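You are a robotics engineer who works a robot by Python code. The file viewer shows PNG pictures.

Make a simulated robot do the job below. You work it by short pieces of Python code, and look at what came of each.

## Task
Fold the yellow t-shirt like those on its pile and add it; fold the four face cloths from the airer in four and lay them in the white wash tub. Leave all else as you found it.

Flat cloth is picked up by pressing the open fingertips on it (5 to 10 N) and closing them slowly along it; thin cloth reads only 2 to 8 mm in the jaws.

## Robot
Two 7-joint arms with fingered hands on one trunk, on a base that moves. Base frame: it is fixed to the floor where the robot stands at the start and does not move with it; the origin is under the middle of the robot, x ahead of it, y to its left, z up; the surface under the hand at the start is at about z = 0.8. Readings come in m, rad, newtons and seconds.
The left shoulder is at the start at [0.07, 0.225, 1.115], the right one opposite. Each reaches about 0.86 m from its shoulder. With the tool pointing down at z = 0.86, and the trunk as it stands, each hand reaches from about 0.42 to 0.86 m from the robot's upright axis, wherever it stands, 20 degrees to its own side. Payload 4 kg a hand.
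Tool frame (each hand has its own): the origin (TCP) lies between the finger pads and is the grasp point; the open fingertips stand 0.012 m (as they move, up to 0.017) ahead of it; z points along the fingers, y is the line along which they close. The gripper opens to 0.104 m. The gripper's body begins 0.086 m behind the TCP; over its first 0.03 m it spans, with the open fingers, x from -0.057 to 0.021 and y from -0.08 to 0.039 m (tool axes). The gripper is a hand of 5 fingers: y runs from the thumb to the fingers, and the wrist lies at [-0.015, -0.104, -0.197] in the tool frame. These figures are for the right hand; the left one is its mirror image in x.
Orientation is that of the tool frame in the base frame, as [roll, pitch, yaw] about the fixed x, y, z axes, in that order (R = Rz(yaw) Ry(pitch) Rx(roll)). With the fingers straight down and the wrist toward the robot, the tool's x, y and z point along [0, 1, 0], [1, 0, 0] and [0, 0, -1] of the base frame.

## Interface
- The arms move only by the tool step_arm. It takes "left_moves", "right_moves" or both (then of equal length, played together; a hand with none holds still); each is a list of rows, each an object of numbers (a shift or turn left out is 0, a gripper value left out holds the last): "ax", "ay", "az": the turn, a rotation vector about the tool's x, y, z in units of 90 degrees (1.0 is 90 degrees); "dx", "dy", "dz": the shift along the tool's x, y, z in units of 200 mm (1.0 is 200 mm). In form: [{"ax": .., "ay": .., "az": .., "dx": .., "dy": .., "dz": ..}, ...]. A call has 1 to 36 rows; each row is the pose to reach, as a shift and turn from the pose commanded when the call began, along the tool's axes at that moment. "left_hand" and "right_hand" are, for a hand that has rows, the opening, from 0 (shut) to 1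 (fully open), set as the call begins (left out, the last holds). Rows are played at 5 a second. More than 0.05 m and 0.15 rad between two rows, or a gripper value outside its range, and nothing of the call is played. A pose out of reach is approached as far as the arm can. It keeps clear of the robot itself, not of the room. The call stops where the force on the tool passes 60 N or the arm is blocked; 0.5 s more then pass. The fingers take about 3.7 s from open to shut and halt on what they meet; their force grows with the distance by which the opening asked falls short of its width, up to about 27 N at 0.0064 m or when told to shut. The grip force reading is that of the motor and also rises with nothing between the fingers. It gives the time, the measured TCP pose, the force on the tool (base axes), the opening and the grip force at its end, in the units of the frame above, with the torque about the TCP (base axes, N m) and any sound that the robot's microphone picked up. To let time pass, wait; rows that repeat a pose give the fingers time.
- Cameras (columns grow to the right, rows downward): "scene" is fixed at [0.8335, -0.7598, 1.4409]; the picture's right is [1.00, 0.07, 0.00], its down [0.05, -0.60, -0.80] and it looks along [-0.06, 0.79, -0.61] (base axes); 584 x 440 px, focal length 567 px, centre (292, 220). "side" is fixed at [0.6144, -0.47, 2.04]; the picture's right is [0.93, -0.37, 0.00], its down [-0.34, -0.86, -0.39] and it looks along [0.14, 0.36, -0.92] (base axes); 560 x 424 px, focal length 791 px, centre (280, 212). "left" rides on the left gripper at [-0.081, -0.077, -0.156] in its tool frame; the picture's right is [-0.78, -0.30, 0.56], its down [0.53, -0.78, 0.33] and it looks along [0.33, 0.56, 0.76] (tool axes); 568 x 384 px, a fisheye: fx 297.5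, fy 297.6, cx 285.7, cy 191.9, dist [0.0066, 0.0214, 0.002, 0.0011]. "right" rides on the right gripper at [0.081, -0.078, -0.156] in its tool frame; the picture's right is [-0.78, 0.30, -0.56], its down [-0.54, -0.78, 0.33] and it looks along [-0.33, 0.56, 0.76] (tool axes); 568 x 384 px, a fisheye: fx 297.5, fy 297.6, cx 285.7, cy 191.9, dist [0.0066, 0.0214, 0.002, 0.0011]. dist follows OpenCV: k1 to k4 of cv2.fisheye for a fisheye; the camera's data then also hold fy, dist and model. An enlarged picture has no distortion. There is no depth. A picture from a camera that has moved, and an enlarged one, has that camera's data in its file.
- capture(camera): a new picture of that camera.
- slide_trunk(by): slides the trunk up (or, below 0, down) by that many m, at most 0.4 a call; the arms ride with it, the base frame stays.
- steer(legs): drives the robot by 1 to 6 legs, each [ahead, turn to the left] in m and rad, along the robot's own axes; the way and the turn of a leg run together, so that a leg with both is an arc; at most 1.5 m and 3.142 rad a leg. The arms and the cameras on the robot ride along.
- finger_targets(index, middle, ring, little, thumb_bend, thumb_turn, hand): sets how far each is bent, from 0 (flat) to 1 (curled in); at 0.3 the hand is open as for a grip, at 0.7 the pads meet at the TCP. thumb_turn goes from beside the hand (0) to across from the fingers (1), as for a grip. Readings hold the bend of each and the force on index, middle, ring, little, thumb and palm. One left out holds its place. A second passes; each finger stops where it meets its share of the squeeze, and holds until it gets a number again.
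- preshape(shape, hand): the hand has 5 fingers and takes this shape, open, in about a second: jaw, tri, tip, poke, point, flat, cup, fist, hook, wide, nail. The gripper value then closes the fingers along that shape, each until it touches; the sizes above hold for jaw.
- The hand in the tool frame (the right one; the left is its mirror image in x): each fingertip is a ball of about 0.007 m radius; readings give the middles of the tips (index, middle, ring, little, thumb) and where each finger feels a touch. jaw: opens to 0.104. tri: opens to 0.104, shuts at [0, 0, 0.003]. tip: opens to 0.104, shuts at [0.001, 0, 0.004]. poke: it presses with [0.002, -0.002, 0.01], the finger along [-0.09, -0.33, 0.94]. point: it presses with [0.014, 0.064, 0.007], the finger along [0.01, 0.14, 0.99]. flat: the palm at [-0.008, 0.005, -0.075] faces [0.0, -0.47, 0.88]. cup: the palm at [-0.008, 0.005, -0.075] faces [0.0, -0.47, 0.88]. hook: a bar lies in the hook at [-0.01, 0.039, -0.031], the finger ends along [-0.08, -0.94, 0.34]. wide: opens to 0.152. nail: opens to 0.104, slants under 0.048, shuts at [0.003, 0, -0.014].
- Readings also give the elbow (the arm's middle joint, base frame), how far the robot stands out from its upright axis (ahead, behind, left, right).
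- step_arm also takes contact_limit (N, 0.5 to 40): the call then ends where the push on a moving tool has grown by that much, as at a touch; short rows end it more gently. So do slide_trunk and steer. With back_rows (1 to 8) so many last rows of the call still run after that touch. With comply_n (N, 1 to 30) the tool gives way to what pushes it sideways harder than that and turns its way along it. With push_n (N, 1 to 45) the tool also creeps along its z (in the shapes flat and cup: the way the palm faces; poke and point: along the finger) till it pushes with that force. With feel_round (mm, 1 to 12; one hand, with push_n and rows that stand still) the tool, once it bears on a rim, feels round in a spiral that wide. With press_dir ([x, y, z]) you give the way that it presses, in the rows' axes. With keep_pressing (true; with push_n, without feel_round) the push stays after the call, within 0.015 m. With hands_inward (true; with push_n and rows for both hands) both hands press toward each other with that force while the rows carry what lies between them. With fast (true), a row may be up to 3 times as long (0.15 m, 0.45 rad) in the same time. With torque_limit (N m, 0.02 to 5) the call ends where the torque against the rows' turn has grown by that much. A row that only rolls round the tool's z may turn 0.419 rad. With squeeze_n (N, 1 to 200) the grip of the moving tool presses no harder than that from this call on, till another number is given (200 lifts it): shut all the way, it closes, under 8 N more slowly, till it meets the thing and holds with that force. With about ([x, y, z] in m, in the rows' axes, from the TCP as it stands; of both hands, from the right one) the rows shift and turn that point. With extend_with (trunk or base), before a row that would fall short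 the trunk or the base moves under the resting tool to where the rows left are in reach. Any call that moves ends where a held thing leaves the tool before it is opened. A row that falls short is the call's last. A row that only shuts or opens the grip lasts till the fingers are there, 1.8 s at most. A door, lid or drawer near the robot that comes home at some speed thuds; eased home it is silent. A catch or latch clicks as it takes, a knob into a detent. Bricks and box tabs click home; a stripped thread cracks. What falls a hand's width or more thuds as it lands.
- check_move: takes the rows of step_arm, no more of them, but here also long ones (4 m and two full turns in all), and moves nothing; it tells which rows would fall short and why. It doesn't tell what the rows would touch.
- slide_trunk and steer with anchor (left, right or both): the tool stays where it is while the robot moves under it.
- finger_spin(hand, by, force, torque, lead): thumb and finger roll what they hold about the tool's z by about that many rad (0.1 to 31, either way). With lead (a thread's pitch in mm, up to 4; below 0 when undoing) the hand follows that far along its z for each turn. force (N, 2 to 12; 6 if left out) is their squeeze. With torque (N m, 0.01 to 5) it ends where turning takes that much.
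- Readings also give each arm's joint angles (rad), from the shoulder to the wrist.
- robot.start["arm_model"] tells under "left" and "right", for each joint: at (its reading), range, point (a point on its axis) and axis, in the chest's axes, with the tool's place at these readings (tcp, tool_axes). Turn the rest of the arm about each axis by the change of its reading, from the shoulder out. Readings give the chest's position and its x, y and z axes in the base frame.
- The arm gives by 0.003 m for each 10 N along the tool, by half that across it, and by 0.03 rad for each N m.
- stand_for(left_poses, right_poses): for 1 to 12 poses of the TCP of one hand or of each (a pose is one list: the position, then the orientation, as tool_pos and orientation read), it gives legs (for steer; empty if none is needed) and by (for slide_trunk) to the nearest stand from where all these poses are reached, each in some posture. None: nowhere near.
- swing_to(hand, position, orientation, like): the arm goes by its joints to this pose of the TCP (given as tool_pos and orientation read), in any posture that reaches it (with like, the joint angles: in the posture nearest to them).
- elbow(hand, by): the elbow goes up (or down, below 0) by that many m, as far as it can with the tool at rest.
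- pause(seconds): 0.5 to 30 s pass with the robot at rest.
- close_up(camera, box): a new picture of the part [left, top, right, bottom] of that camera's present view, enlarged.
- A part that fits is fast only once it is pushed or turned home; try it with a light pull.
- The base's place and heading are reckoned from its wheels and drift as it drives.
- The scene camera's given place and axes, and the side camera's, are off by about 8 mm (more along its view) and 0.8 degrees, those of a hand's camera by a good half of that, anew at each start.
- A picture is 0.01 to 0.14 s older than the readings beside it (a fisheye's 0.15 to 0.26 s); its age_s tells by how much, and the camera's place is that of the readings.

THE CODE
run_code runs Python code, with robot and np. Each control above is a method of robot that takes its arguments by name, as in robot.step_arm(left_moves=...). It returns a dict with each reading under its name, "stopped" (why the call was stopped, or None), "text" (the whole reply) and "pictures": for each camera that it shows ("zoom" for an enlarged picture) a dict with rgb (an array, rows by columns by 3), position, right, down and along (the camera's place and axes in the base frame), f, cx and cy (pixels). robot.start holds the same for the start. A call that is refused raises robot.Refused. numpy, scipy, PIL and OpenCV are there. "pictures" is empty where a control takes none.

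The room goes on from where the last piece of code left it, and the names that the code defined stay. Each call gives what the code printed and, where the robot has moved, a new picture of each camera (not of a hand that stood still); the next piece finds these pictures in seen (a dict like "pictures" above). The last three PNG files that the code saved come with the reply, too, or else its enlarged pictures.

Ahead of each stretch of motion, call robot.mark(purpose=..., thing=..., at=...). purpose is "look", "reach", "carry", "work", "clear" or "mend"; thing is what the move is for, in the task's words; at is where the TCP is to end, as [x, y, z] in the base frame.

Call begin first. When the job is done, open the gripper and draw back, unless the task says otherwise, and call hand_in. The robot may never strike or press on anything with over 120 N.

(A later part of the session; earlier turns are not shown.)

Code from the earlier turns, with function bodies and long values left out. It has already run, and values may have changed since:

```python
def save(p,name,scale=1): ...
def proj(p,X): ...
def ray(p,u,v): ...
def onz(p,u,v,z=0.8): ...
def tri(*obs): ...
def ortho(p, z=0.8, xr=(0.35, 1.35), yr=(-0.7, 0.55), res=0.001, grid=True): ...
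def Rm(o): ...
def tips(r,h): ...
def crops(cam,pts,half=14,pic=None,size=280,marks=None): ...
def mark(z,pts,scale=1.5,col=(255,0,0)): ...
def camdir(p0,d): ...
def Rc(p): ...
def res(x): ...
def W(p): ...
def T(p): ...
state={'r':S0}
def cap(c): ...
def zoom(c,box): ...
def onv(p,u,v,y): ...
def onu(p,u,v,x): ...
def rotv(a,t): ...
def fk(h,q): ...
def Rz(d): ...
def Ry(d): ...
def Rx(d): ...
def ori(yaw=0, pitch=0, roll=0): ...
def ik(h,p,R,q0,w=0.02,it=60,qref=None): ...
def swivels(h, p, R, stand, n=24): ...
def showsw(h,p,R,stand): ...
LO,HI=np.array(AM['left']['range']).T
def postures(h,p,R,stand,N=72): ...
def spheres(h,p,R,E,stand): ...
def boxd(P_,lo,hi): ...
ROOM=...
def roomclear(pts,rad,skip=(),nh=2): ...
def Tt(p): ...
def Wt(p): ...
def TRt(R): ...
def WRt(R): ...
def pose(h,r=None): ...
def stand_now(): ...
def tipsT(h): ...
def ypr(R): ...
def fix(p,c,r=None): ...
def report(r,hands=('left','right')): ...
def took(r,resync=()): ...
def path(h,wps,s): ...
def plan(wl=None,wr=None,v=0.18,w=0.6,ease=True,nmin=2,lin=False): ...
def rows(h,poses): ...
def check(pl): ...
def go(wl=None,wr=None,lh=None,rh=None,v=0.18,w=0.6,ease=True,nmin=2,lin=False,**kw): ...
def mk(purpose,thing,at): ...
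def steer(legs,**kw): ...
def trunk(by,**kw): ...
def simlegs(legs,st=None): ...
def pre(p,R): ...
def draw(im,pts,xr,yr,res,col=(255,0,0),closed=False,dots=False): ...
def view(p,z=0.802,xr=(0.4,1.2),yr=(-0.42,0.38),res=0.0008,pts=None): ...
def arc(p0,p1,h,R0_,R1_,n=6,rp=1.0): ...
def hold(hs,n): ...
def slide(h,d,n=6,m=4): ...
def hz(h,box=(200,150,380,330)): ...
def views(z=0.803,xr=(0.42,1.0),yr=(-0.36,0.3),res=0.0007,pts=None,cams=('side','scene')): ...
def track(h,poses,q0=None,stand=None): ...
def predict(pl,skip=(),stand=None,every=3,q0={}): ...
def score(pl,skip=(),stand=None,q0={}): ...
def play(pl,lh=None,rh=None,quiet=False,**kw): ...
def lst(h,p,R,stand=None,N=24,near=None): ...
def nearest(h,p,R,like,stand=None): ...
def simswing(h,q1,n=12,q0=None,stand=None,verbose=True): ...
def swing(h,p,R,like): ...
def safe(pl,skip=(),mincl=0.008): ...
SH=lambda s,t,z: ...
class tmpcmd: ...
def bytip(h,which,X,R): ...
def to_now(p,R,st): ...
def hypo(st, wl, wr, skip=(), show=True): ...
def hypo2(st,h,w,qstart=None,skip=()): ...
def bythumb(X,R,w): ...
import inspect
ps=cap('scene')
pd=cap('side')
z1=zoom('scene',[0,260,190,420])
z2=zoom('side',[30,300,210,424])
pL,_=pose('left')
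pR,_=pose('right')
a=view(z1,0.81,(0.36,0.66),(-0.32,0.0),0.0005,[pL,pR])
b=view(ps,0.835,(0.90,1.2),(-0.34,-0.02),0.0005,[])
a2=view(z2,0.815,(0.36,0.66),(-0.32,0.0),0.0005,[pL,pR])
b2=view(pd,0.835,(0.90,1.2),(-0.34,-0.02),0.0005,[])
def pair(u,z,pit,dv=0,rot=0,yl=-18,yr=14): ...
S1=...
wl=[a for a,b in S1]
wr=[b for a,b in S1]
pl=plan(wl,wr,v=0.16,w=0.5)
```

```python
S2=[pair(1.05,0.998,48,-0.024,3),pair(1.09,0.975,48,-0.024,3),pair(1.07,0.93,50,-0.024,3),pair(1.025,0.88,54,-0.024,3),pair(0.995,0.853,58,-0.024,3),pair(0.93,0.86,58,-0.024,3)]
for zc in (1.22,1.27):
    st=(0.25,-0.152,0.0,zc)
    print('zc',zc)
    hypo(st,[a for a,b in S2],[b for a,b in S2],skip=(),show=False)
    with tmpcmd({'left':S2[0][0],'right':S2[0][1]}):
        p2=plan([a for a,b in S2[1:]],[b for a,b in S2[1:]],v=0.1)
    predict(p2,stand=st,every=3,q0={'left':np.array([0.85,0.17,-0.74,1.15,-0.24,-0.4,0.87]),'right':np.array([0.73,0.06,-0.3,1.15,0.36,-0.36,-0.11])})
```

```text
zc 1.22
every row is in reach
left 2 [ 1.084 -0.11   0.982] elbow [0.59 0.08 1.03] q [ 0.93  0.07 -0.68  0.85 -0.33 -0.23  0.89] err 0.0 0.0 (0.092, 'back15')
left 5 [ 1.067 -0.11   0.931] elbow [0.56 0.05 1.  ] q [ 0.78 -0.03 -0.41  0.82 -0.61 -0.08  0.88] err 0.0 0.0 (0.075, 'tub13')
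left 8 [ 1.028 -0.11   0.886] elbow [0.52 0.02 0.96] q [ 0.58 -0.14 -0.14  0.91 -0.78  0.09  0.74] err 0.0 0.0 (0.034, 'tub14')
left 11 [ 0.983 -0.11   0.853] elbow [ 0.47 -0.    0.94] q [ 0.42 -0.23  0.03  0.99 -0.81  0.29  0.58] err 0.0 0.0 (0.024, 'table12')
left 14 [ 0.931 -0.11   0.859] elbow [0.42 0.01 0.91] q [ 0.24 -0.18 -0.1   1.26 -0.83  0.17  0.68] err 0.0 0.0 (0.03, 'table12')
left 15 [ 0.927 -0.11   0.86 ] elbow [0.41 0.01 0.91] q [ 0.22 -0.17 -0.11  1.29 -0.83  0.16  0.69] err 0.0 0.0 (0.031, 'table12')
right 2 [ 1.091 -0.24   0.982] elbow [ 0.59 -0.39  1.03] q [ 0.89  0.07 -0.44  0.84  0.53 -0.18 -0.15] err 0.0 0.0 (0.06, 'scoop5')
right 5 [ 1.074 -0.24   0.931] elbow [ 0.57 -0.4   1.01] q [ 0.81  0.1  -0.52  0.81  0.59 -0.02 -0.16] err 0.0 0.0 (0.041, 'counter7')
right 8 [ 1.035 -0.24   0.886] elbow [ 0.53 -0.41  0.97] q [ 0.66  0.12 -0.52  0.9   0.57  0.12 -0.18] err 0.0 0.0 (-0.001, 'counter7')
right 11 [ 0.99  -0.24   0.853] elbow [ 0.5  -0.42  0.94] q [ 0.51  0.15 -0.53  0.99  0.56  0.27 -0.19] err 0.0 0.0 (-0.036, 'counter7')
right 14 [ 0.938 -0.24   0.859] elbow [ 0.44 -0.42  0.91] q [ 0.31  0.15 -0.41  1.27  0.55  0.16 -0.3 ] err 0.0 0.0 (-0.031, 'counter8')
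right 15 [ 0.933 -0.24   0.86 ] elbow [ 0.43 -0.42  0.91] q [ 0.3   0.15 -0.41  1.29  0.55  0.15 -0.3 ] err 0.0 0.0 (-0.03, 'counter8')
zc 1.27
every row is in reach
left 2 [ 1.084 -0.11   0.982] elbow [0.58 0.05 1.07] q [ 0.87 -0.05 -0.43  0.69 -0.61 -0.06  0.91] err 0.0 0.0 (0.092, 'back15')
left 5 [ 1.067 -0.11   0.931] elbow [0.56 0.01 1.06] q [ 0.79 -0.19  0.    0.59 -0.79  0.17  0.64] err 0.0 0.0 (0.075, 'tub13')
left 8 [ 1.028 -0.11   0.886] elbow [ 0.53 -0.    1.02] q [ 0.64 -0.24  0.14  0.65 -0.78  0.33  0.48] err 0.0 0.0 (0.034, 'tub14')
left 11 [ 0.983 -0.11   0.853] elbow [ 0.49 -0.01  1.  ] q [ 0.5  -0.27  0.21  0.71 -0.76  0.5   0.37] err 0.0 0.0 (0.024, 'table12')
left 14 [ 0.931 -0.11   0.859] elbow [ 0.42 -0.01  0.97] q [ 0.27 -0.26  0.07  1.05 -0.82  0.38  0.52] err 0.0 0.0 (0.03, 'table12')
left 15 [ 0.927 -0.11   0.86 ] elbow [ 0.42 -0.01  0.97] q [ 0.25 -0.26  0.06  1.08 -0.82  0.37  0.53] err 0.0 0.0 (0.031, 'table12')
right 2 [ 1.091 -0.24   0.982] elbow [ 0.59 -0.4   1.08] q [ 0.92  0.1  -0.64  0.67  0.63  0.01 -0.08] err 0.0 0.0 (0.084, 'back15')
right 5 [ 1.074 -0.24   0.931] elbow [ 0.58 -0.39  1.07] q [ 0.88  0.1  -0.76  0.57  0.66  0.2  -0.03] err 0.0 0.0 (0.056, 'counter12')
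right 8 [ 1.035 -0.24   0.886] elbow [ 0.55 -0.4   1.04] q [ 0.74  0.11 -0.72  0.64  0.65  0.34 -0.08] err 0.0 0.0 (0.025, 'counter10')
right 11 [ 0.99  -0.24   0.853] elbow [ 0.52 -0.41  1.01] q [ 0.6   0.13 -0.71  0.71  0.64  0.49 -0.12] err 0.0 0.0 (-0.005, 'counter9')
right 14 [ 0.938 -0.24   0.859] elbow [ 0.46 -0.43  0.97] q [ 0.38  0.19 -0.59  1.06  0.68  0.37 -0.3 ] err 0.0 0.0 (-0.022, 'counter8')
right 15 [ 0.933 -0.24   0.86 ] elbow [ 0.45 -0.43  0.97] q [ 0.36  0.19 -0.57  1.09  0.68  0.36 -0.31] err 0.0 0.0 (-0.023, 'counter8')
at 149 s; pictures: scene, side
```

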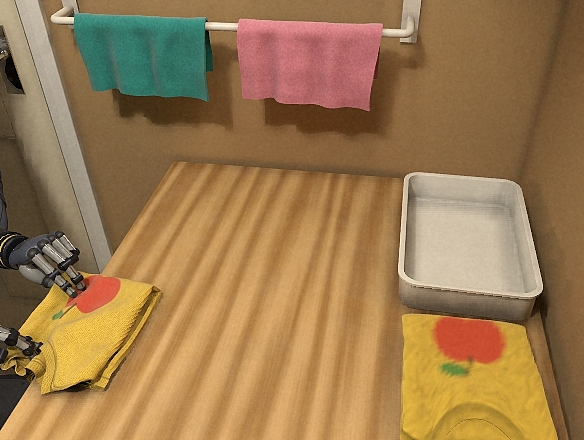

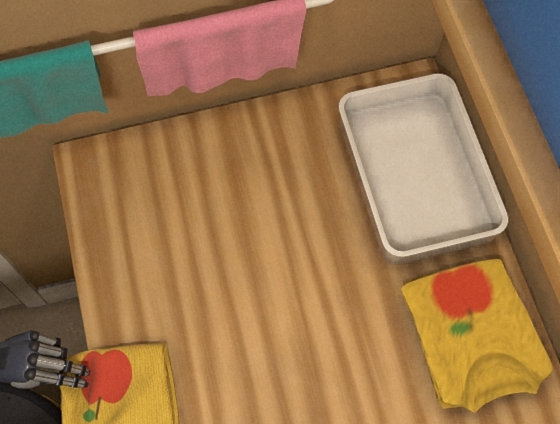

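```python
print(ROOM)
def ev(st,pit,yl,yr):
    S=[pair(1.05,0.998,pit,-0.024,0,yl,yr),pair(1.09,0.975,pit,-0.024,0,yl,yr),pair(1.025,0.88,pit,-0.024,0,yl,yr),pair(0.995,0.853,pit,-0.024,0,yl,yr),pair(0.945,0.865,pit,-0.024,0,yl,yr)]
    with tmpcmd({'left':S[0][0],'right':S[0][1]}):
        p2=plan([a for a,b in S[1:]],[b for a,b in S[1:]],v=0.2)
    s=score(p2,stand=st,q0={'left':np.array([0.85,0.17,-0.74,1.15,-0.24,-0.4,0.87]),'right':np.array([0.73,0.06,-0.3,1.15,0.36,-0.36,-0.11])})
    return [(s[h][0],s[h][1],s[h][3]) for h in s]
for st in [(0.25,-0.152,0,1.27),(0.25,-0.152,0,1.30),(0.25,-0.14,7,1.27),(0.25,-0.165,-7,1.27),(0.25,-0.12,0,1.27),(0.27,-0.152,0,1.30)]:
    for pit,yl,yr in [(45,-20,12),(40,-24,8),(50,-26,5)]:
        print(st,pit,yl,yr,ev(st,pit,yl,yr))
```

```text
{'wall': ([-2, 0.345, 0], [2, 1, 3]), 'rail': ([0.285, 0.27, 1.11], [0.945, 0.4, 1.132]), 'rail2': ([0.28, 0.262, 1.25], [0.95, 0.4, 1.5]), 'table': ([0.455, -0.38, 0.765], [1.2, 0.35, 0.8]), 'counter': ([0.565, -2, 0], [1.2, -0.392, 0.908]), 'bowl': ([0.88, -0.8, 0], [1.2, -0.47, 1.02]), 'back': ([1.165, -2, 0], [2, 1, 3]), 'tub': ([0.948, -0.037, 0.8], [1.16, 0.272, 0.863]), 'scoop': ([0.61, -0.6, 0], [0.85, -0.48, 0.955]), 'handle': ([0.02, 0.275, 1.02], [0.19, 0.4, 1.07]), 'teal': ([0.338, 0.26, 0.98], [0.583, 0.32, 1.135]), 'pink': ([0.643, 0.26, 0.98], [0.888, 0.32, 1.135])}
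(0.25, -0.152, 0, 1.27) 45 -20 12 [((0.025, 'tub14'), 'err 0.000', 'lim 0.39'), ((0.022, 'counter7'), 'err 0.000', 'lim 0.35')]
(0.25, -0.152, 0, 1.27) 40 -24 8 [((0.029, 'tub14'), 'err 0.000', 'lim 0.44'), ((0.047, 'counter7'), 'err 0.000', 'lim 0.25')]
(0.25, -0.152, 0, 1.27) 50 -26 5 [((0.014, 'tub14'), 'err 0.000', 'lim 0.29'), ((0.056, 'table12'), 'err 0.000', 'lim 0.17')]
(0.25, -0.152, 0, 1.3) 45 -20 12 [((0.025, 'tub14'), 'err 0.000', 'lim 0.19'), ((0.034, 'counter8'), 'err 0.000', 'lim 0.35')]
(0.25, -0.152, 0, 1.3) 40 -24 8 [((0.029, 'tub14'), 'err 0.060', 'lim 0.03'), ((0.06, 'counter8'), 'err 0.000', 'lim 0.25')]
(0.25, -0.152, 0, 1.3) 50 -26 5 [((0.014, 'tub14'), 'err 0.009', 'lim 0.09'), ((0.056, 'table12'), 'err 0.000', 'lim 0.17')]
(0.25, -0.14, 7, 1.27) 45 -20 12 [((0.025, 'tub14'), 'err 0.015', 'lim 0.07'), ((0.016, 'counter7'), 'err 0.000', 'lim 0.45')]
(0.25, -0.14, 7, 1.27) 40 -24 8 [((0.029, 'tub14'), 'err 0.056', 'lim 0.04'), ((0.042, 'counter7'), 'err 0.000', 'lim 0.35')]
(0.25, -0.14, 7, 1.27) 50 -26 5 [((0.014, 'tub14'), 'err 0.023', 'lim 0.09'), ((0.055, 'counter7'), 'err 0.000', 'lim 0.27')]
(0.25, -0.165, -7, 1.27) 45 -20 12 [((0.025, 'tub14'), 'err 0.000', 'lim 0.56'), ((0.048, 'counter12'), 'err 0.062', 'lim 0.03')]
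(0.25, -0.165, -7, 1.27) 40 -24 8 [((0.029, 'tub14'), 'err 0.000', 'lim 0.70'), ((0.067, 'counter12'), 'err 0.071', 'lim 0.03')]
(0.25, -0.165, -7, 1.27) 50 -26 5 [((0.014, 'tub14'), 'err 0.000', 'lim 0.60'), ((0.056, 'table12'), 'err 0.051', 'lim 0.03')]
(0.25, -0.12, 0, 1.27) 45 -20 12 [((0.025, 'tub14'), 'err 0.000', 'lim 0.28'), ((0.023, 'counter7'), 'err 0.000', 'lim 0.44')]
(0.25, -0.12, 0, 1.27) 40 -24 8 [((0.029, 'tub14'), 'err 0.000', 'lim 0.34'), ((0.048, 'counter7'), 'err 0.000', 'lim 0.33')]
(0.25, -0.12, 0, 1.27) 50 -26 5 [((0.014, 'tub14'), 'err 0.001', 'lim 0.09'), ((0.056, 'table12'), 'err 0.000', 'lim 0.26')]
(0.27, -0.152, 0, 1.3) 45 -20 12 [((0.025, 'tub14'), 'err 0.000', 'lim 0.35'), ((0.031, 'counter8'), 'err 0.000', 'lim 0.35')]
(0.27, -0.152, 0, 1.3) 40 -24 8 [((0.029, 'tub14'), 'err 0.000', 'lim 0.49'), ((0.057, 'counter8'), 'err 0.000', 'lim 0.25')]
(0.27, -0.152, 0, 1.3) 50 -26 5 [((0.014, 'tub14'), 'err 0.000', 'lim 0.40'), ((0.056, 'table12'), 'err 0.000', 'lim 0.17')]
at 149 s; pictures: none, as the robot has not moved
```

```python
def pair(u,z,pit,dv=0,rot=0,yl=-18,yr=14):
    c=np.array([u,-0.151+dv,z]);d=Rz(rot)@np.array([0,0.0653,0])
    return (c+d,ori(yl,pit)),(c-d,ori(yr,pit))
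mk('carry','yellow t-shirt',[0.995,-0.24,0.853])
r=trunk(0.05)
S1=[pair(0.455,0.91,58,-0.004),pair(0.485,0.965,53,-0.009,0,-19,13),pair(0.57,0.996,48,-0.018,1,-20,12),pair(0.72,1.0,45,-0.024,2,-21,10),pair(0.85,1.0,43,-0.024,3,-22,9)]
pl=safe(plan([a for a,b in S1],[b for a,b in S1],v=0.16,w=0.5),skip=('table',))
r=play(pl)
```

```text
t 149.8 stopped: None stand [ 0.061 -0.152  0.173  1.27 ]
  left [ 0.4398 -0.0853  0.8577] ypr [-17.9  62.   -0.1] F [-1.2  2.1  1.9] w 0.0 gf 27.3 ff [0.0, 0.0, 0.1, 0.1, 0.0, 0.0] elbow [0.075 0.234 0.986] q [-0.23  0.56 -0.94  1.79 -2.04 -0.84  2.24]
  right [ 0.4412 -0.2164  0.8574] ypr [13.9 61.9  0.1] F [ 0.7 -0.  -1.4] w 0.0 gf 27.2 ff [0.0, 0.0, 0.1, 0.0, 0.1, 0.1] elbow [-0.041 -0.369  0.988] q [-0.61 -0.01 -0.28  1.78 -0.08  0.52 -0.09]
  extra {'the left forearm leant on something, up to 9 N': ''}
{'left': ((-0.004, 'handle5'), 'err 0.000', 'dq 0.37', 'lim 0.28', array([0.39, 0.15, 1.08]), array([ 0.92,  0.27, -0.96,  1.08, -0.02, -0.29,  0.88])), 'right': ((0.128, 'counter9'), 'err 0.000', 'dq 0.19', 'lim 0.26', array([ 0.34, -0.33,  1.02]), array([ 0.65, -0.13, -0.09,  1.15, -0.01, -0.41, -0.04]))}
Traceback (most recent call last):
  File "code91", line 7, in <module>
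    pl=safe(plan([a for a,b in S1],[b for a,b in S1],v=0.16,w=0.5),skip=('table',))
  File "code43", line 7, in safe
    if not ok: raise RuntimeError('not played: '+t)
               ^^^^^^^^^^^^^^^^^^^^^^^^^^^^^^^^^^^^
RuntimeError: not played: every row is in reach
at 150 s; pictures: scene, right, left, side
```

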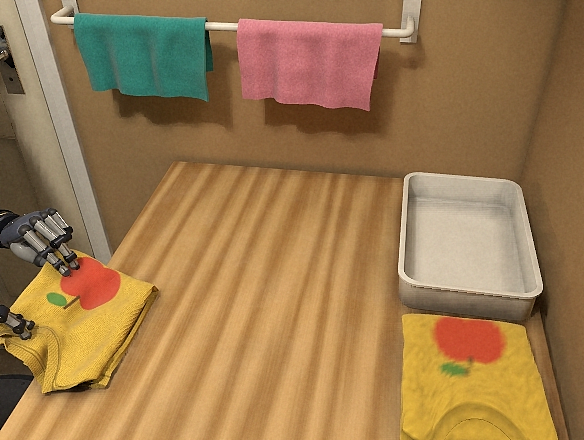

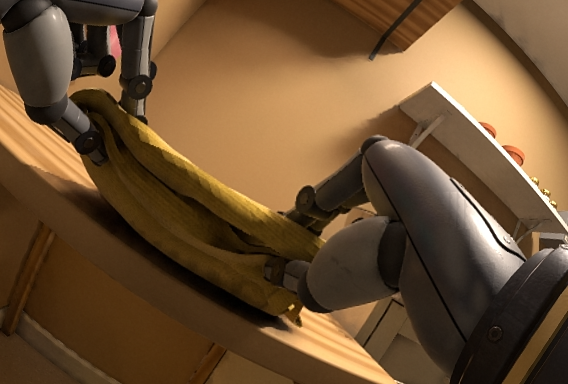

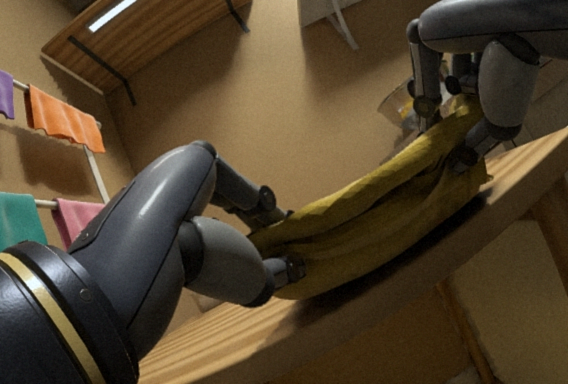

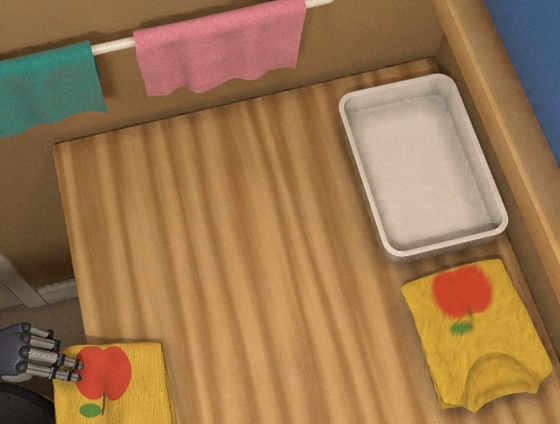

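```python
print(state['r']['text'])
z1=zoom('scene',[0,0,110,130]);save(z1['rgb'],'a.png',1.5)
```

```text
time_s: 149.8
left_tool_pos: [0.4277, -0.1334, 0.8577]
left_orientation: [2.06, 0.002, 1.147]
left_wrist_force: [-1.0, 2.2, 1.9]
left_torque: [0.31, 0.24, -0.31]
left_grip_width: 0.0
left_grip_force: 27.3
left_shape: tri
left_bend: [0.67, 0.7, 1.0, 1.0, 0.66, 1.0]
left_finger forces: [0.0, 0.0, 0.1, 0.1, 0.0, 0.0]
left_fingertips: [[-0.0103, 0.0053, 0.0048], [0.0089, 0.0056, 0.0045], [0.0249, -0.0055, -0.0645], [0.0368, -0.0061, -0.0699], [0.0009, -0.014, 0.0039]]
left_joint angles: [-0.232, 0.555, -0.935, 1.794, -2.037, -0.843, 2.243]
left_elbow: [0.1, 0.224, 0.986]
right_tool_pos: [0.4146, -0.2639, 0.8574]
right_orientation: [2.061, -0.002, 1.703]
right_wrist_force: [0.7, -0.1, -1.4]
right_torque: [-0.12, -0.23, -0.29]
right_grip_width: 0.0
right_grip_force: 27.2
right_shape: tri
right_bend: [0.68, 0.7, 1.0, 1.0, 0.66, 1.0]
right_finger forces: [0.0, 0.0, 0.1, 0.0, 0.1, 0.1]
right_fingertips: [[0.0107, 0.004, 0.0052], [-0.0091, 0.0053, 0.005], [-0.0251, -0.0051, -0.0652], [-0.0367, -0.0053, -0.0695], [-0.0015, -0.0136, 0.0035]]
right_joint angles: [-0.607, -0.009, -0.278, 1.785, -0.075, 0.525, -0.093]
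right_elbow: [-0.082, -0.362, 0.988]
the left forearm leant on something, up to 9 N
trunk travel left (down, up): [-0.765, 0.175]
robot x, y, heading: [0.0431, -0.1568, -0.105]
stands out: [0.4, 0.27, 0.46, 0.31]
chest position: [0.0437, -0.1583, 1.2699]
chest axes: [[0.9942, -0.1076, 0.0], [0.1076, 0.9942, 0.0005], [0.0, -0.0005, 1.0]]
at 150 s; pictures: a.png
```

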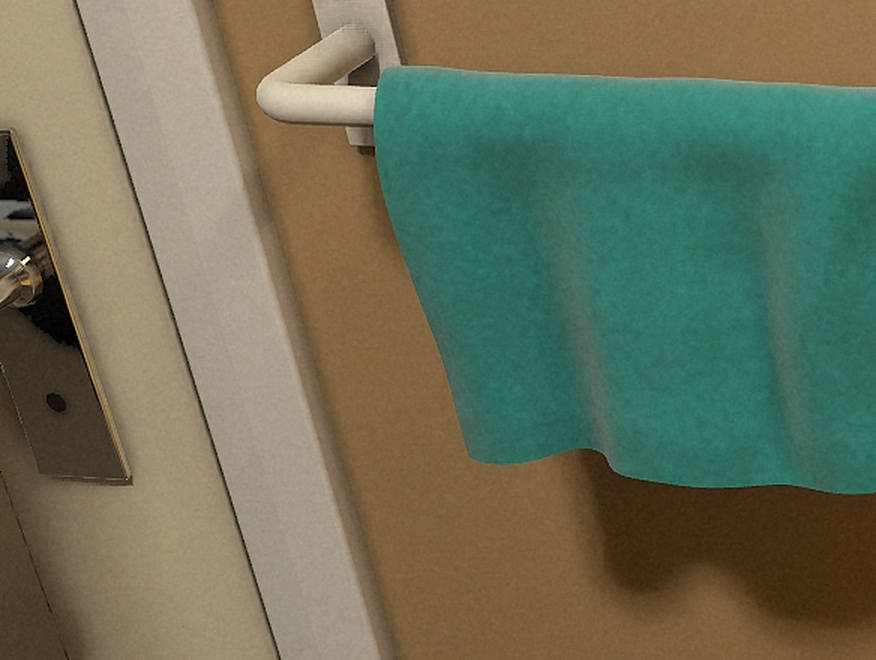

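```python
mk('mend','left elbow clear of the door handle',pose('left')[0])
r=took(robot.elbow(hand='left',by=-0.03),());report(r,('left',))
S1=[pair(0.46,0.905,58,-0.006,0,-17,15),pair(0.495,0.962,53,-0.012,0,-17,15),pair(0.58,0.996,48,-0.02,1,-18,14),pair(0.72,1.0,45,-0.024,2,-20,11),pair(0.85,1.0,43,-0.024,3,-22,9)]
pl=plan([a for a,b in S1],[b for a,b in S1],v=0.16,w=0.5)
predict({'left':pl['left']},skip=('table',),every=2)
```

```text
t 150.8 stopped: None stand [ 0.061 -0.152  0.184  1.27 ]
  left [ 0.4399 -0.0853  0.8587] ypr [-17.9  62.   -0.1] F [-0.8  2.4  1.8] w 0.0 gf 26.8 ff [0.0, 0.0, 0.0, 0.0, 0.0, 0.0] elbow [0.025 0.194 0.981] q [-0.4   0.41 -0.68  1.8  -2.33 -0.66  2.42]
  extra {'left hand out of reach, approached as far as the arm can': 'row 1', 'the left forearm leant on something, up to 4 N': ''}
left 1 [ 0.449 -0.089  0.881] elbow [0.01 0.18 0.98] q [-0.44  0.37 -0.62  1.9  -2.27 -0.53  2.32] err 0.0 0.0 (0.045, 'handle5')
left 3 [ 0.476 -0.095  0.938] elbow [-0.02  0.09  0.98] q [-0.54  0.08 -0.36  2.12 -2.12 -0.05  2.  ] err 0.0 0.0 (0.133, 'handle4')
left 5 [ 0.518 -0.101  0.977] elbow [ 0.01 -0.05  0.99] q [-0.49 -0.38 -0.13  2.2  -2.34  0.46  1.97] err 0.0 0.0 (0.181, 'rail20')
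left 7 [ 0.578 -0.106  0.996] elbow [ 0.08 -0.05  0.97] q [-0.24 -0.39 -0.11  2.13 -2.71  0.59  2.34] err 0.0 0.0 (0.181, 'rail20')
left 9 [ 0.638 -0.108  0.999] elbow [ 0.14 -0.05  0.96] q [-0.02 -0.38 -0.05  1.97 -2.76  0.65  2.41] err 0.0 0.0 (0.181, 'rail20')
left 11 [ 0.7  -0.11  1.  ] elbow [ 0.21 -0.04  0.97] q [ 0.19 -0.37  0.02  1.77 -2.77  0.66  2.43] err 0.0 0.0 (0.181, 'rail20')
left 13 [ 0.761 -0.11   1.   ] elbow [ 0.27 -0.03  0.99] q [ 0.39 -0.32  0.07  1.52 -2.74  0.63  2.43] err 0.0 0.0 (0.181, 'rail20')
left 15 [ 0.822 -0.11   1.   ] elbow [ 0.33 -0.01  1.02] q [ 0.59 -0.26  0.08  1.23 -2.66  0.55  2.41] err 0.0 0.0 (0.18, 'rail21')
left 17 [ 0.847 -0.11   1.   ] elbow [ 0.35 -0.    1.03] q [ 0.68 -0.23  0.08  1.08 -2.61  0.5   2.38] err 0.0 0.0 (0.176, 'rail21')
at 151 s; pictures: scene, side
```

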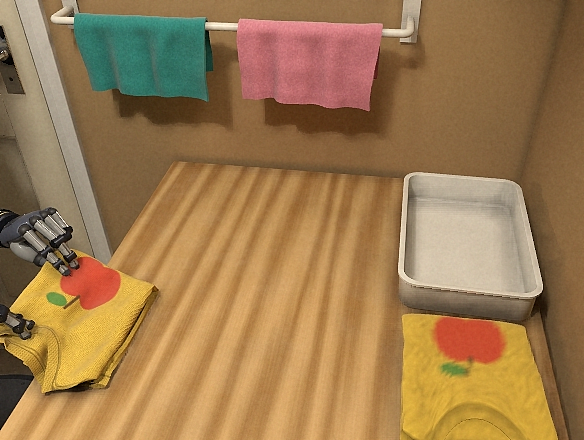

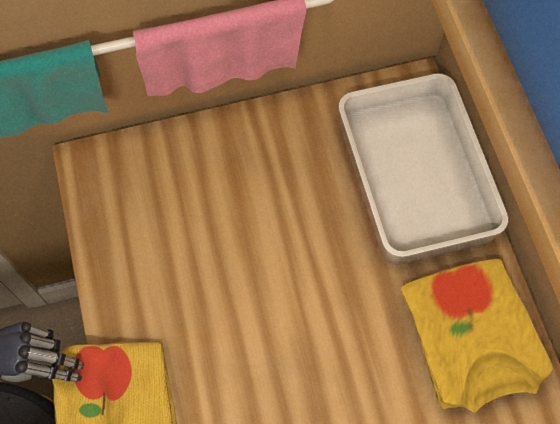

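```python
for pits,yl in [((58,53,48),-17),((50,42,40),-17),((62,62,55),-17),((45,35,35),-18),((55,48,45),-22)]:
    S1=[pair(0.47,0.905,pits[0],-0.006,0,yl,15),pair(0.525,0.96,pits[1],-0.012,0,yl,15),pair(0.61,0.996,pits[2],-0.02,1,min(yl,-18),14),pair(0.73,1.0,44,-0.024,2,-21,11),pair(0.85,1.0,43,-0.024,3,-22,9)]
    pl=plan([a for a,b in S1],[b for a,b in S1],v=0.16,w=0.5)
    print(pits,yl);predict({'left':pl['left']},skip=('table',),every=3)
    print(robot.check_move(left_moves=rows('left',pl['left']),right_moves=rows('right',pl['right']))['text'].split('\n')[0])
```

```text
(58, 53, 48) -17
left 2 [ 0.471 -0.092  0.906] elbow [0.   0.15 0.97] q [-0.46  0.27 -0.51  1.99 -2.18 -0.33  2.18] err 0.0 0.0 (0.077, 'handle5')
left 5 [ 0.542 -0.099  0.97 ] elbow [ 0.03 -0.05  0.98] q [-0.4  -0.37 -0.11  2.13 -2.34  0.45  1.98] err 0.0 0.0 (0.181, 'rail20')
left 8 [ 0.631 -0.107  0.997] elbow [ 0.14 -0.05  0.96] q [-0.05 -0.39 -0.05  1.99 -2.74  0.63  2.39] err 0.0 0.0 (0.181, 'rail20')
left 11 [ 0.726 -0.11   1.   ] elbow [ 0.24 -0.04  0.98] q [ 0.29 -0.36  0.06  1.67 -2.76  0.68  2.42] err 0.0 0.0 (0.181, 'rail20')
left 14 [ 0.821 -0.11   1.   ] elbow [ 0.32 -0.01  1.02] q [ 0.59 -0.27  0.1   1.23 -2.66  0.56  2.39] err 0.0 0.0 (0.181, 'rail21')
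left 16 [ 0.847 -0.11   1.   ] elbow [ 0.35 -0.    1.03] q [ 0.69 -0.24  0.09  1.08 -2.61  0.51  2.36] err 0.0 0.0 (0.177, 'rail21')
every row is in reach
(50, 42, 40) -17
left 2 [ 0.464 -0.091  0.897] elbow [-0.02  0.12  0.98] q [-0.54  0.15 -0.4   2.04 -2.11 -0.14  2.04] err 0.0 0.0 (0.113, 'handle4')
left 5 [ 0.527 -0.098  0.961] elbow [ 0.03 -0.03  0.97] q [-0.4  -0.32 -0.17  2.22 -2.83  0.58  2.47] err 0.0 0.0 (0.181, 'rail20')
left 8 [ 0.61  -0.106  0.996] elbow [ 0.13 -0.03  0.96] q [-0.06 -0.32 -0.08  2.06 -2.83  0.77  2.54] err 0.006 0.05 (0.181, 'rail20')
left 11 [ 0.701 -0.109  1.   ] elbow [ 0.22 -0.03  0.97] q [ 0.21 -0.32 -0.02  1.77 -2.83  0.7   2.55] err 0.0 0.0 (0.181, 'rail20')
left 14 [ 0.792 -0.11   1.   ] elbow [ 0.3 -0.   1. ] q [ 0.49 -0.24  0.01  1.38 -2.72  0.58  2.51] err 0.0 0.0 (0.181, 'rail20')
left 17 [ 0.847 -0.11   1.   ] elbow [0.35 0.01 1.03] q [ 0.68 -0.19  0.    1.08 -2.61  0.48  2.46] err 0.0 0.0 (0.174, 'rail21')
every row is in reach
(62, 62, 55) -17
left 2 [ 0.471 -0.092  0.906] elbow [0.02 0.17 0.97] q [-0.41  0.34 -0.58  1.94 -2.25 -0.47  2.28] err 0.0 0.0 (0.058, 'handle5')
left 5 [ 0.542 -0.099  0.97 ] elbow [0.04 0.07 0.95] q [-0.35  0.01 -0.32  2.04 -2.13  0.02  2.04] err 0.0 0.0 (0.149, 'handle3')
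left 8 [ 0.631 -0.107  0.997] elbow [ 0.13 -0.04  0.96] q [-0.08 -0.36 -0.05  1.95 -2.53  0.51  2.21] err 0.0 0.0 (0.181, 'rail20')
left 11 [ 0.726 -0.11   1.   ] elbow [ 0.24 -0.05  0.98] q [ 0.29 -0.38  0.08  1.67 -2.75  0.69  2.38] err 0.0 0.0 (0.181, 'rail20')
left 14 [ 0.821 -0.11   1.   ] elbow [ 0.32 -0.02  1.02] q [ 0.6  -0.29  0.13  1.23 -2.66  0.57  2.35] err 0.0 0.0 (0.181, 'rail20')
left 16 [ 0.847 -0.11   1.   ] elbow [ 0.35 -0.01  1.04] q [ 0.69 -0.26  0.13  1.08 -2.61  0.52  2.32] err 0.0 0.0 (0.178, 'rail21')
every row is in reach
(45, 35, 35) -18
left 2 [ 0.454 -0.089  0.883] elbow [-0.02  0.14  0.98] q [-0.53  0.24 -0.45  2.01 -2.14 -0.23  2.11] err 0.0 0.0 (0.088, 'handle5')
left 5 [ 0.504 -0.096  0.944] elbow [ 0.   -0.01  0.98] q [-0.47 -0.26 -0.12  2.21 -2.55  0.57  2.28] err 0.011 0.08 (0.181, 'rail20')
left 8 [ 0.583 -0.104  0.991] elbow [ 0.11 -0.01  0.95] q [-0.14 -0.26 -0.01  2.1  -2.55  0.79  2.39] err 0.023 0.2 (0.181, 'rail20')
left 11 [ 0.671 -0.109  0.999] elbow [ 0.19 -0.01  0.96] q [ 0.13 -0.26  0.01  1.82 -2.55  0.72  2.38] err 0.015 0.15 (0.181, 'rail20')
left 14 [ 0.762 -0.11   1.   ] elbow [ 0.27 -0.01  0.98] q [ 0.4  -0.26  0.    1.52 -2.75  0.62  2.53] err 0.0 0.0 (0.181, 'rail20')
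left 17 [ 0.841 -0.11   1.   ] elbow [0.34 0.01 1.03] q [ 0.66 -0.19  0.    1.12 -2.63  0.49  2.47] err 0.0 0.0 (0.175, 'rail21')
left 18 [ 0.847 -0.11   1.   ] elbow [0.35 0.01 1.03] q [ 0.68 -0.19 -0.    1.08 -2.61  0.48  2.47] err 0.0 0.0 (0.174, 'rail21')
every row is in reach
(55, 48, 45) -22
left 2 [ 0.471 -0.092  0.906] elbow [0.01 0.16 0.98] q [-0.46  0.3  -0.46  2.03 -2.14 -0.18  2.18] err 0.0 0.0 (0.068, 'handle5')
left 5 [ 0.542 -0.099  0.97 ] elbow [ 0.04 -0.04  0.97] q [-0.35 -0.35 -0.07  2.17 -2.47  0.62  2.15] err 0.0 0.0 (0.181, 'rail20')
left 8 [ 0.631 -0.107  0.997] elbow [ 0.15 -0.04  0.96] q [-0.01 -0.36 -0.04  1.99 -2.73  0.73  2.41] err 0.0 0.0 (0.181, 'rail20')
left 11 [ 0.726 -0.11   1.   ] elbow [ 0.24 -0.04  0.98] q [ 0.29 -0.35  0.05  1.67 -2.76  0.68  2.43] err 0.0 0.0 (0.181, 'rail20')
left 14 [ 0.821 -0.11   1.   ] elbow [ 0.32 -0.01  1.02] q [ 0.59 -0.27  0.09  1.23 -2.66  0.56  2.39] err 0.0 0.0 (0.181, 'rail21')
left 16 [ 0.847 -0.11   1.   ] elbow [ 0.35 -0.    1.03] q [ 0.68 -0.24  0.09  1.08 -2.61  0.5   2.37] err 0.0 0.0 (0.176, 'rail21')
every row is in reach
at 151 s; pictures: scene, side
```

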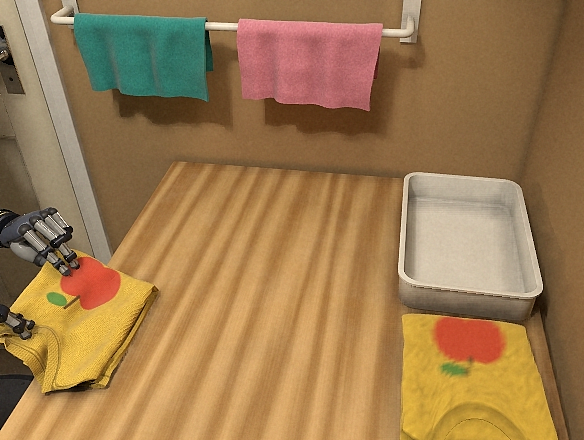

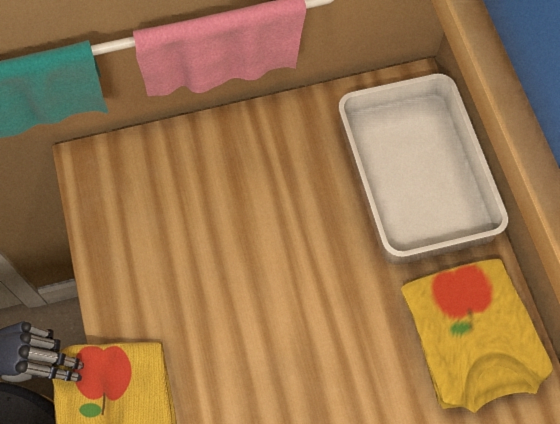

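```python
S1=[pair(0.47,0.905,60,-0.008,0,-14,18),pair(0.525,0.96,57,-0.018,0,-13,19),pair(0.61,0.996,52,-0.027,1,-14,18),pair(0.73,1.0,46,-0.027,2,-18,13),pair(0.85,1.0,43,-0.024,3,-22,9)]
pl=safe(plan([a for a,b in S1],[b for a,b in S1],v=0.15,w=0.5),skip=('table',))
mk('carry','yellow t-shirt',[0.995,-0.24,0.853])
r=play(pl)
```

```text
{'left': ((0.038, 'handle5'), 'err 0.000', 'dq 0.32', 'lim 0.02', array([0.35, 0.01, 1.03]), array([ 0.68, -0.21,  0.04,  1.08, -2.61,  0.49,  2.42])), 'right': ((0.122, 'counter9'), 'err 0.000', 'dq 0.14', 'lim 0.33', array([ 0.35, -0.35,  1.02]), array([ 0.66, -0.07, -0.18,  1.15, -0.06, -0.41,  0.11]))}
t 155.7 stopped: None stand [ 0.061 -0.152  0.179  1.269]
  left [ 0.8473 -0.1107  1.0002] ypr [-21.8  42.8   0.2] F [0.1 1.2 0.6] w 0.0 gf 26.6 ff [0.1, 0.0, 0.0, 0.0, 0.0, 0.0] elbow [0.391 0.142 1.078] q [ 0.9   0.26 -0.91  1.08  0.03 -0.3   0.78]
  right [ 0.8528 -0.2391  1.0011] ypr [ 9.2 43.2 -0.3] F [-1.2 -0.8 -2.9] w 0.0 gf 27.1 ff [0.0, 0.0, 0.0, 0.1, 0.0, 0.0] elbow [ 0.352 -0.373  1.023] q [ 0.67  0.01 -0.32  1.16 -0.13 -0.42  0.33]
  extra {"left joints allow a turn about the tool's z of": [1.222, -0.873], "right joints allow a turn about the tool's z of": [0.175, -0.524]}
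at 156 s; pictures: scene, right, left, side
```

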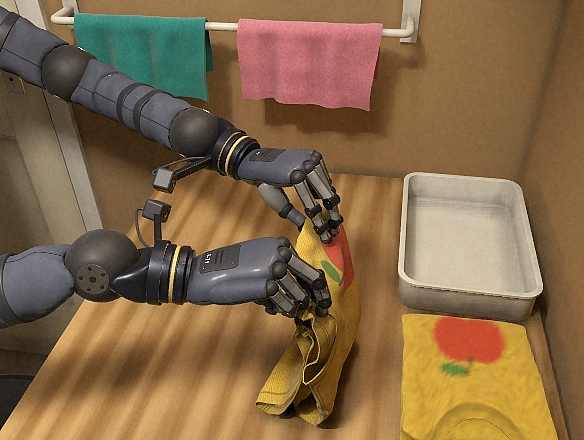

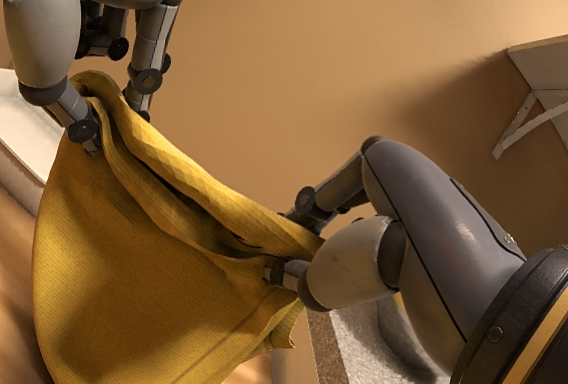

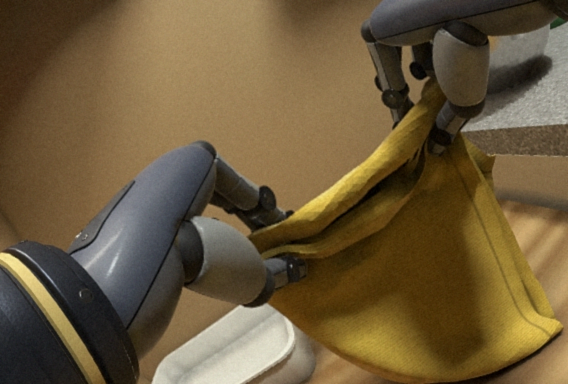

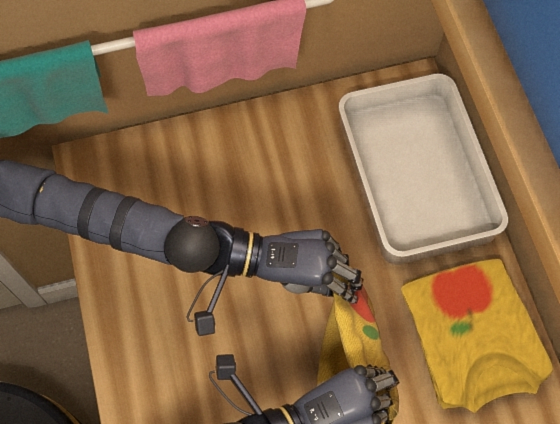

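```python
z1=zoom('scene',[230,200,400,440]);z2=zoom('left',[280,150,568,384]);z3=zoom('right',[0,150,320,384])
save(z1['rgb'],'a.png',1.6);save(z2['rgb'],'b.png',1.6);save(z3['rgb'],'c.png',1.6)
```

```text
at 157 s; pictures: a.png, b.png, c.png
```

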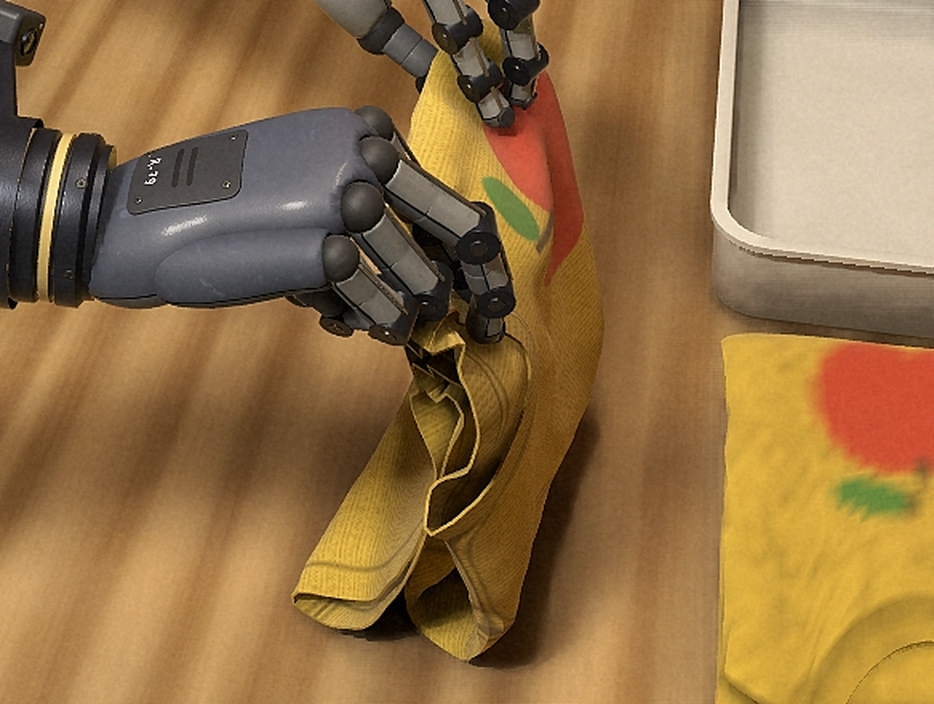

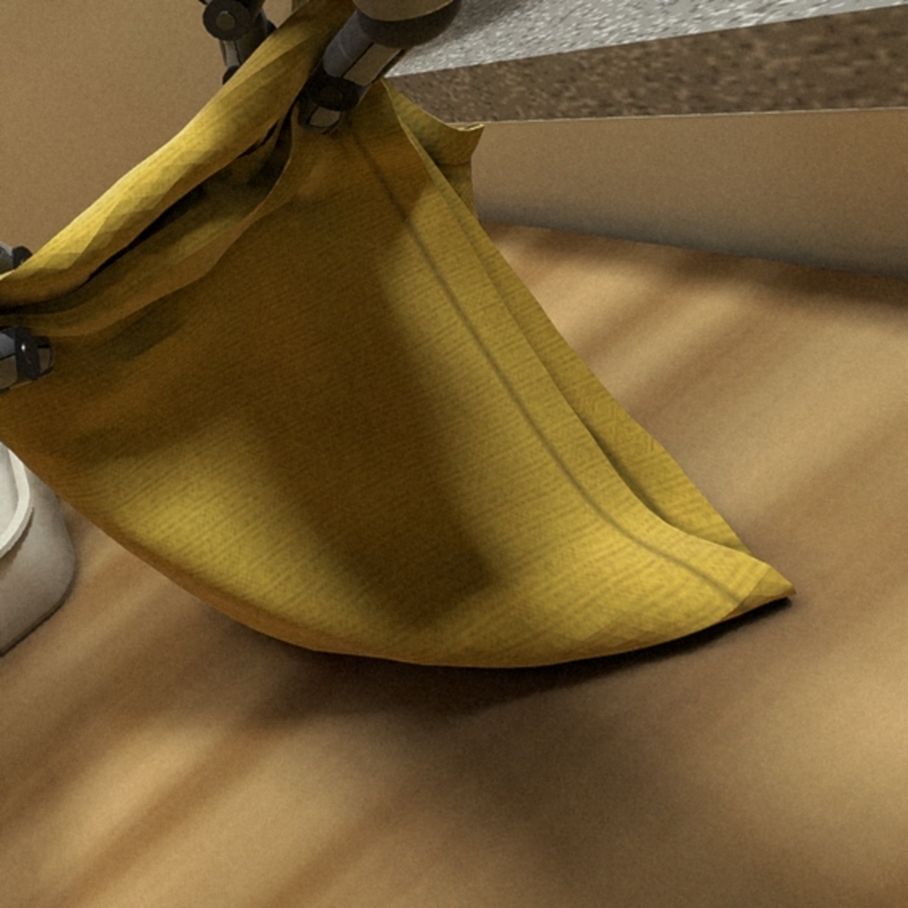

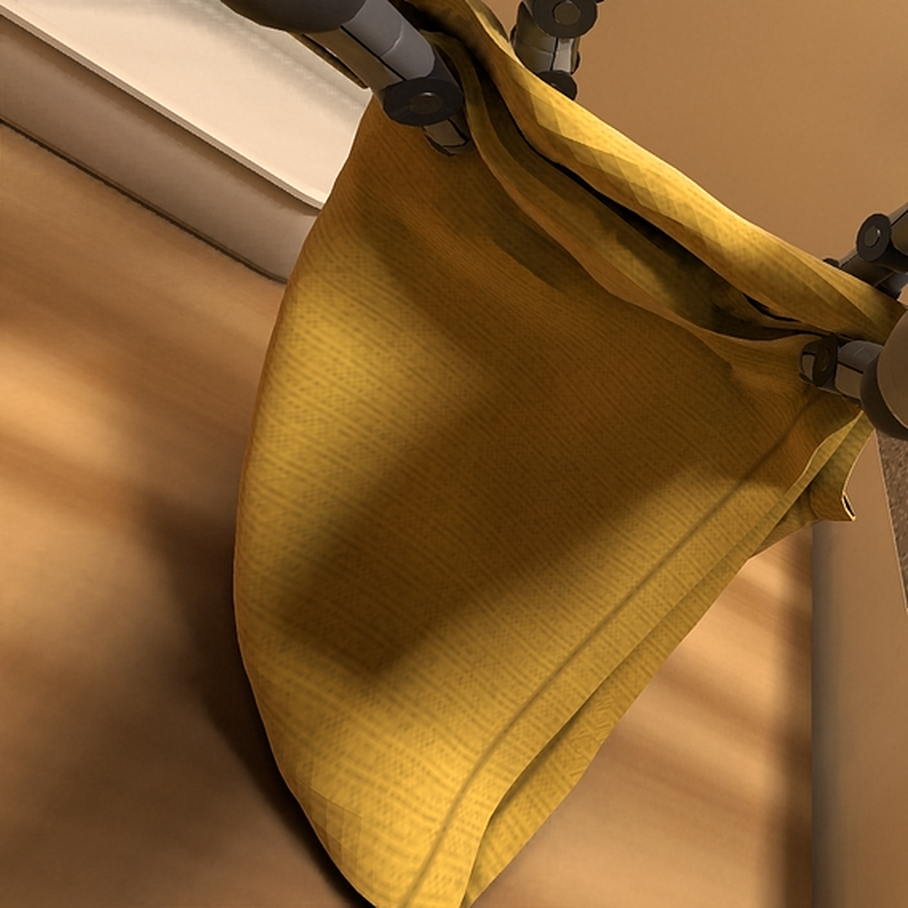

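```python
s=1.6
print('hem corner',tri((z1,293/s,598/s),(z2,795/s,594/s)))
print('collar tip',tri((z1,428/s,532/s),(z2,483/s,125/s),(z3,855/s,520/s)))
for px in [(330,652),(450,667),(600,655),(700,630),(200,595),(100,520)]:
    print(px,[onz(z2,px[0]/s,px[1]/s,z).round(3) for z in (0.803,0.82,0.85)])
for px in [(470,660),(410,600),(360,630),(515,620),(550,490),(603,340)]:
    print('scene',px,[onz(z1,px[0]/s,px[1]/s,z).round(3) for z in (0.803,0.82,0.85)])
for px in [(240,640),(270,760),(330,860),(236,560),(250,420)]:
    print('right',px,[onz(z3,px[0]/s,px[1]/s,z).round(3) for z in (0.803,0.82,0.85)])
z4=zoom('side',[290,240,450,424]);save(z4['rgb'],'a.png',1.6)
```

```text
hem corner (array([ 0.77367091, -0.23996363,  0.80852731]), [0.002, 0.002])
collar tip (array([ 0.84432884, -0.2919107 ,  0.94114235]), [0.0031, 0.0025, 0.0007])
(330, 652) [array([ 0.845, -0.121,  0.803]), array([ 0.833, -0.121,  0.82 ]), array([ 0.812, -0.122,  0.85 ])]
(450, 667) [array([ 0.817, -0.152,  0.803]), array([ 0.807, -0.15 ,  0.82 ]), array([ 0.789, -0.147,  0.85 ])]
(600, 655) [array([ 0.795, -0.19 ,  0.803]), array([ 0.786, -0.186,  0.82 ]), array([ 0.771, -0.178,  0.85 ])]
(700, 630) [array([ 0.785, -0.216,  0.803]), array([ 0.777, -0.21 ,  0.82 ]), array([ 0.763, -0.2  ,  0.85 ])]
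(200, 595) [array([ 0.902, -0.087,  0.803]), array([ 0.886, -0.089,  0.82 ]), array([ 0.858, -0.094,  0.85 ])]
(100, 520) [array([ 0.988, -0.055,  0.803]), array([ 0.967, -0.059,  0.82 ]), array([ 0.93 , -0.067,  0.85 ])]
scene (470, 660) [array([ 0.853, -0.256,  0.803]), array([ 0.855, -0.266,  0.82 ]), array([ 0.857, -0.286,  0.85 ])]
scene (410, 600) [array([ 0.823, -0.23 ,  0.803]), array([ 0.825, -0.242,  0.82 ]), array([ 0.829, -0.262,  0.85 ])]
scene (360, 630) [array([ 0.804, -0.249,  0.803]), array([ 0.806, -0.26 ,  0.82 ]), array([ 0.811, -0.279,  0.85 ])]
scene (515, 620) [array([ 0.87 , -0.233,  0.803]), array([ 0.871, -0.244,  0.82 ]), array([ 0.873, -0.265,  0.85 ])]
scene (550, 490) [array([ 0.878, -0.16 ,  0.803]), array([ 0.879, -0.173,  0.82 ]), array([ 0.88 , -0.197,  0.85 ])]
scene (603, 340) [array([ 0.896, -0.06 ,  0.803]), array([ 0.896, -0.076,  0.82 ]), array([ 0.897, -0.104,  0.85 ])]
right (240, 640) [array([ 0.82 , -0.139,  0.803]), array([ 0.81 , -0.142,  0.82 ]), array([ 0.795, -0.147,  0.85 ])]
right (270, 760) [array([ 0.798, -0.172,  0.803]), array([ 0.791, -0.172,  0.82 ]), array([ 0.777, -0.174,  0.85 ])]
right (330, 860) [array([ 0.785, -0.203,  0.803]), array([ 0.779, -0.201,  0.82 ]), array([ 0.767, -0.199,  0.85 ])]
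right (236, 560) [array([ 0.838, -0.118,  0.803]), array([ 0.828, -0.122,  0.82 ]), array([ 0.809, -0.13 ,  0.85 ])]
right (250, 420) [array([ 0.882, -0.075,  0.803]), array([ 0.869, -0.082,  0.82 ]), array([ 0.846, -0.095,  0.85 ])]
at 157 s; pictures: a.png
```

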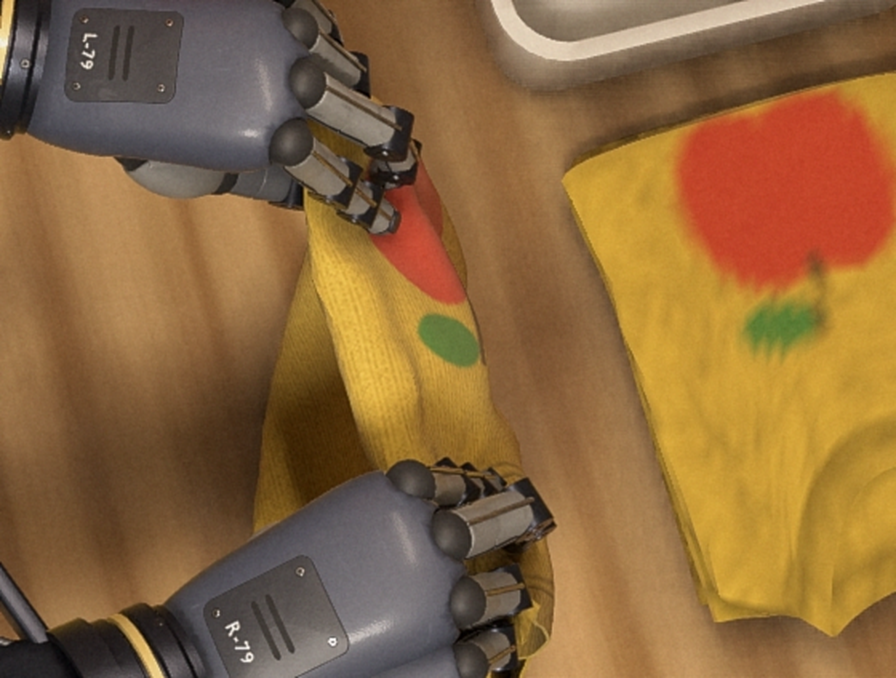

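```python
silL=np.array([(0,440),(50,482),(100,520),(150,560),(200,595),(250,626),(310,650),(380,660),(450,667),(530,665),(600,655),(700,630),(795,594)])/1.6
silR=np.array([(372,95),(330,190),(290,280),(265,360),(248,440),(238,520),(234,590),(242,660),(262,735),(290,795),(320,848),(372,905)])/1.6
def dense(P,n=40):
    return np.vstack([np.linspace(P[i],P[i+1],n,endpoint=False) for i in range(len(P)-1)])
DR=dense(silR)
for p in silL:
    best=min(((tri((z2,*p),(z3,*q))) for q in DR),key=lambda t:t[1][0])
    X=best[0];print((p*1.6).round(),X.round(3),best[1],'scene',np.round(np.array(proj(z1,X))*1.6))
```

```text
[  0. 440.] [ 0.85  -0.076  0.965] [0.0001, 0.0001] scene [519. 109.]
[ 50. 482.] [ 0.846 -0.081  0.942] [0.0002, 0.0002] scene [509. 153.]
[100. 520.] [ 0.84  -0.087  0.922] [0.0001, 0.0001] scene [493. 193.]
[150. 560.] [ 0.838 -0.091  0.898] [0.0001, 0.0001] scene [487. 237.]
[200. 595.] [ 0.837 -0.097  0.873] [0.0001, 0.0001] scene [483. 281.]
[250. 626.] [ 0.836 -0.104  0.849] [0.0001, 0.0001] scene [479. 327.]
[310. 650.] [ 0.828 -0.116  0.834] [0.0001, 0.0001] scene [459. 365.]
[380. 660.] [ 0.811 -0.133  0.836] [0.0001, 0.0001] scene [418. 384.]
[450. 667.] [ 0.801 -0.15   0.83 ] [0.0, 0.0] scene [393. 416.]
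[530. 665.] [ 0.791 -0.168  0.827] [0.0, 0.0] scene [364. 447.]
[600. 655.] [ 0.783 -0.184  0.827] [0.0, 0.0] scene [341. 473.]
[700. 630.] [ 0.776 -0.209  0.823] [0.0, 0.0] scene [314. 520.]
[795. 594.] [ 0.75  -0.209  0.875] [0.0035, 0.0035] scene [251. 438.]
at 157 s; pictures: none, as the robot has not moved
```

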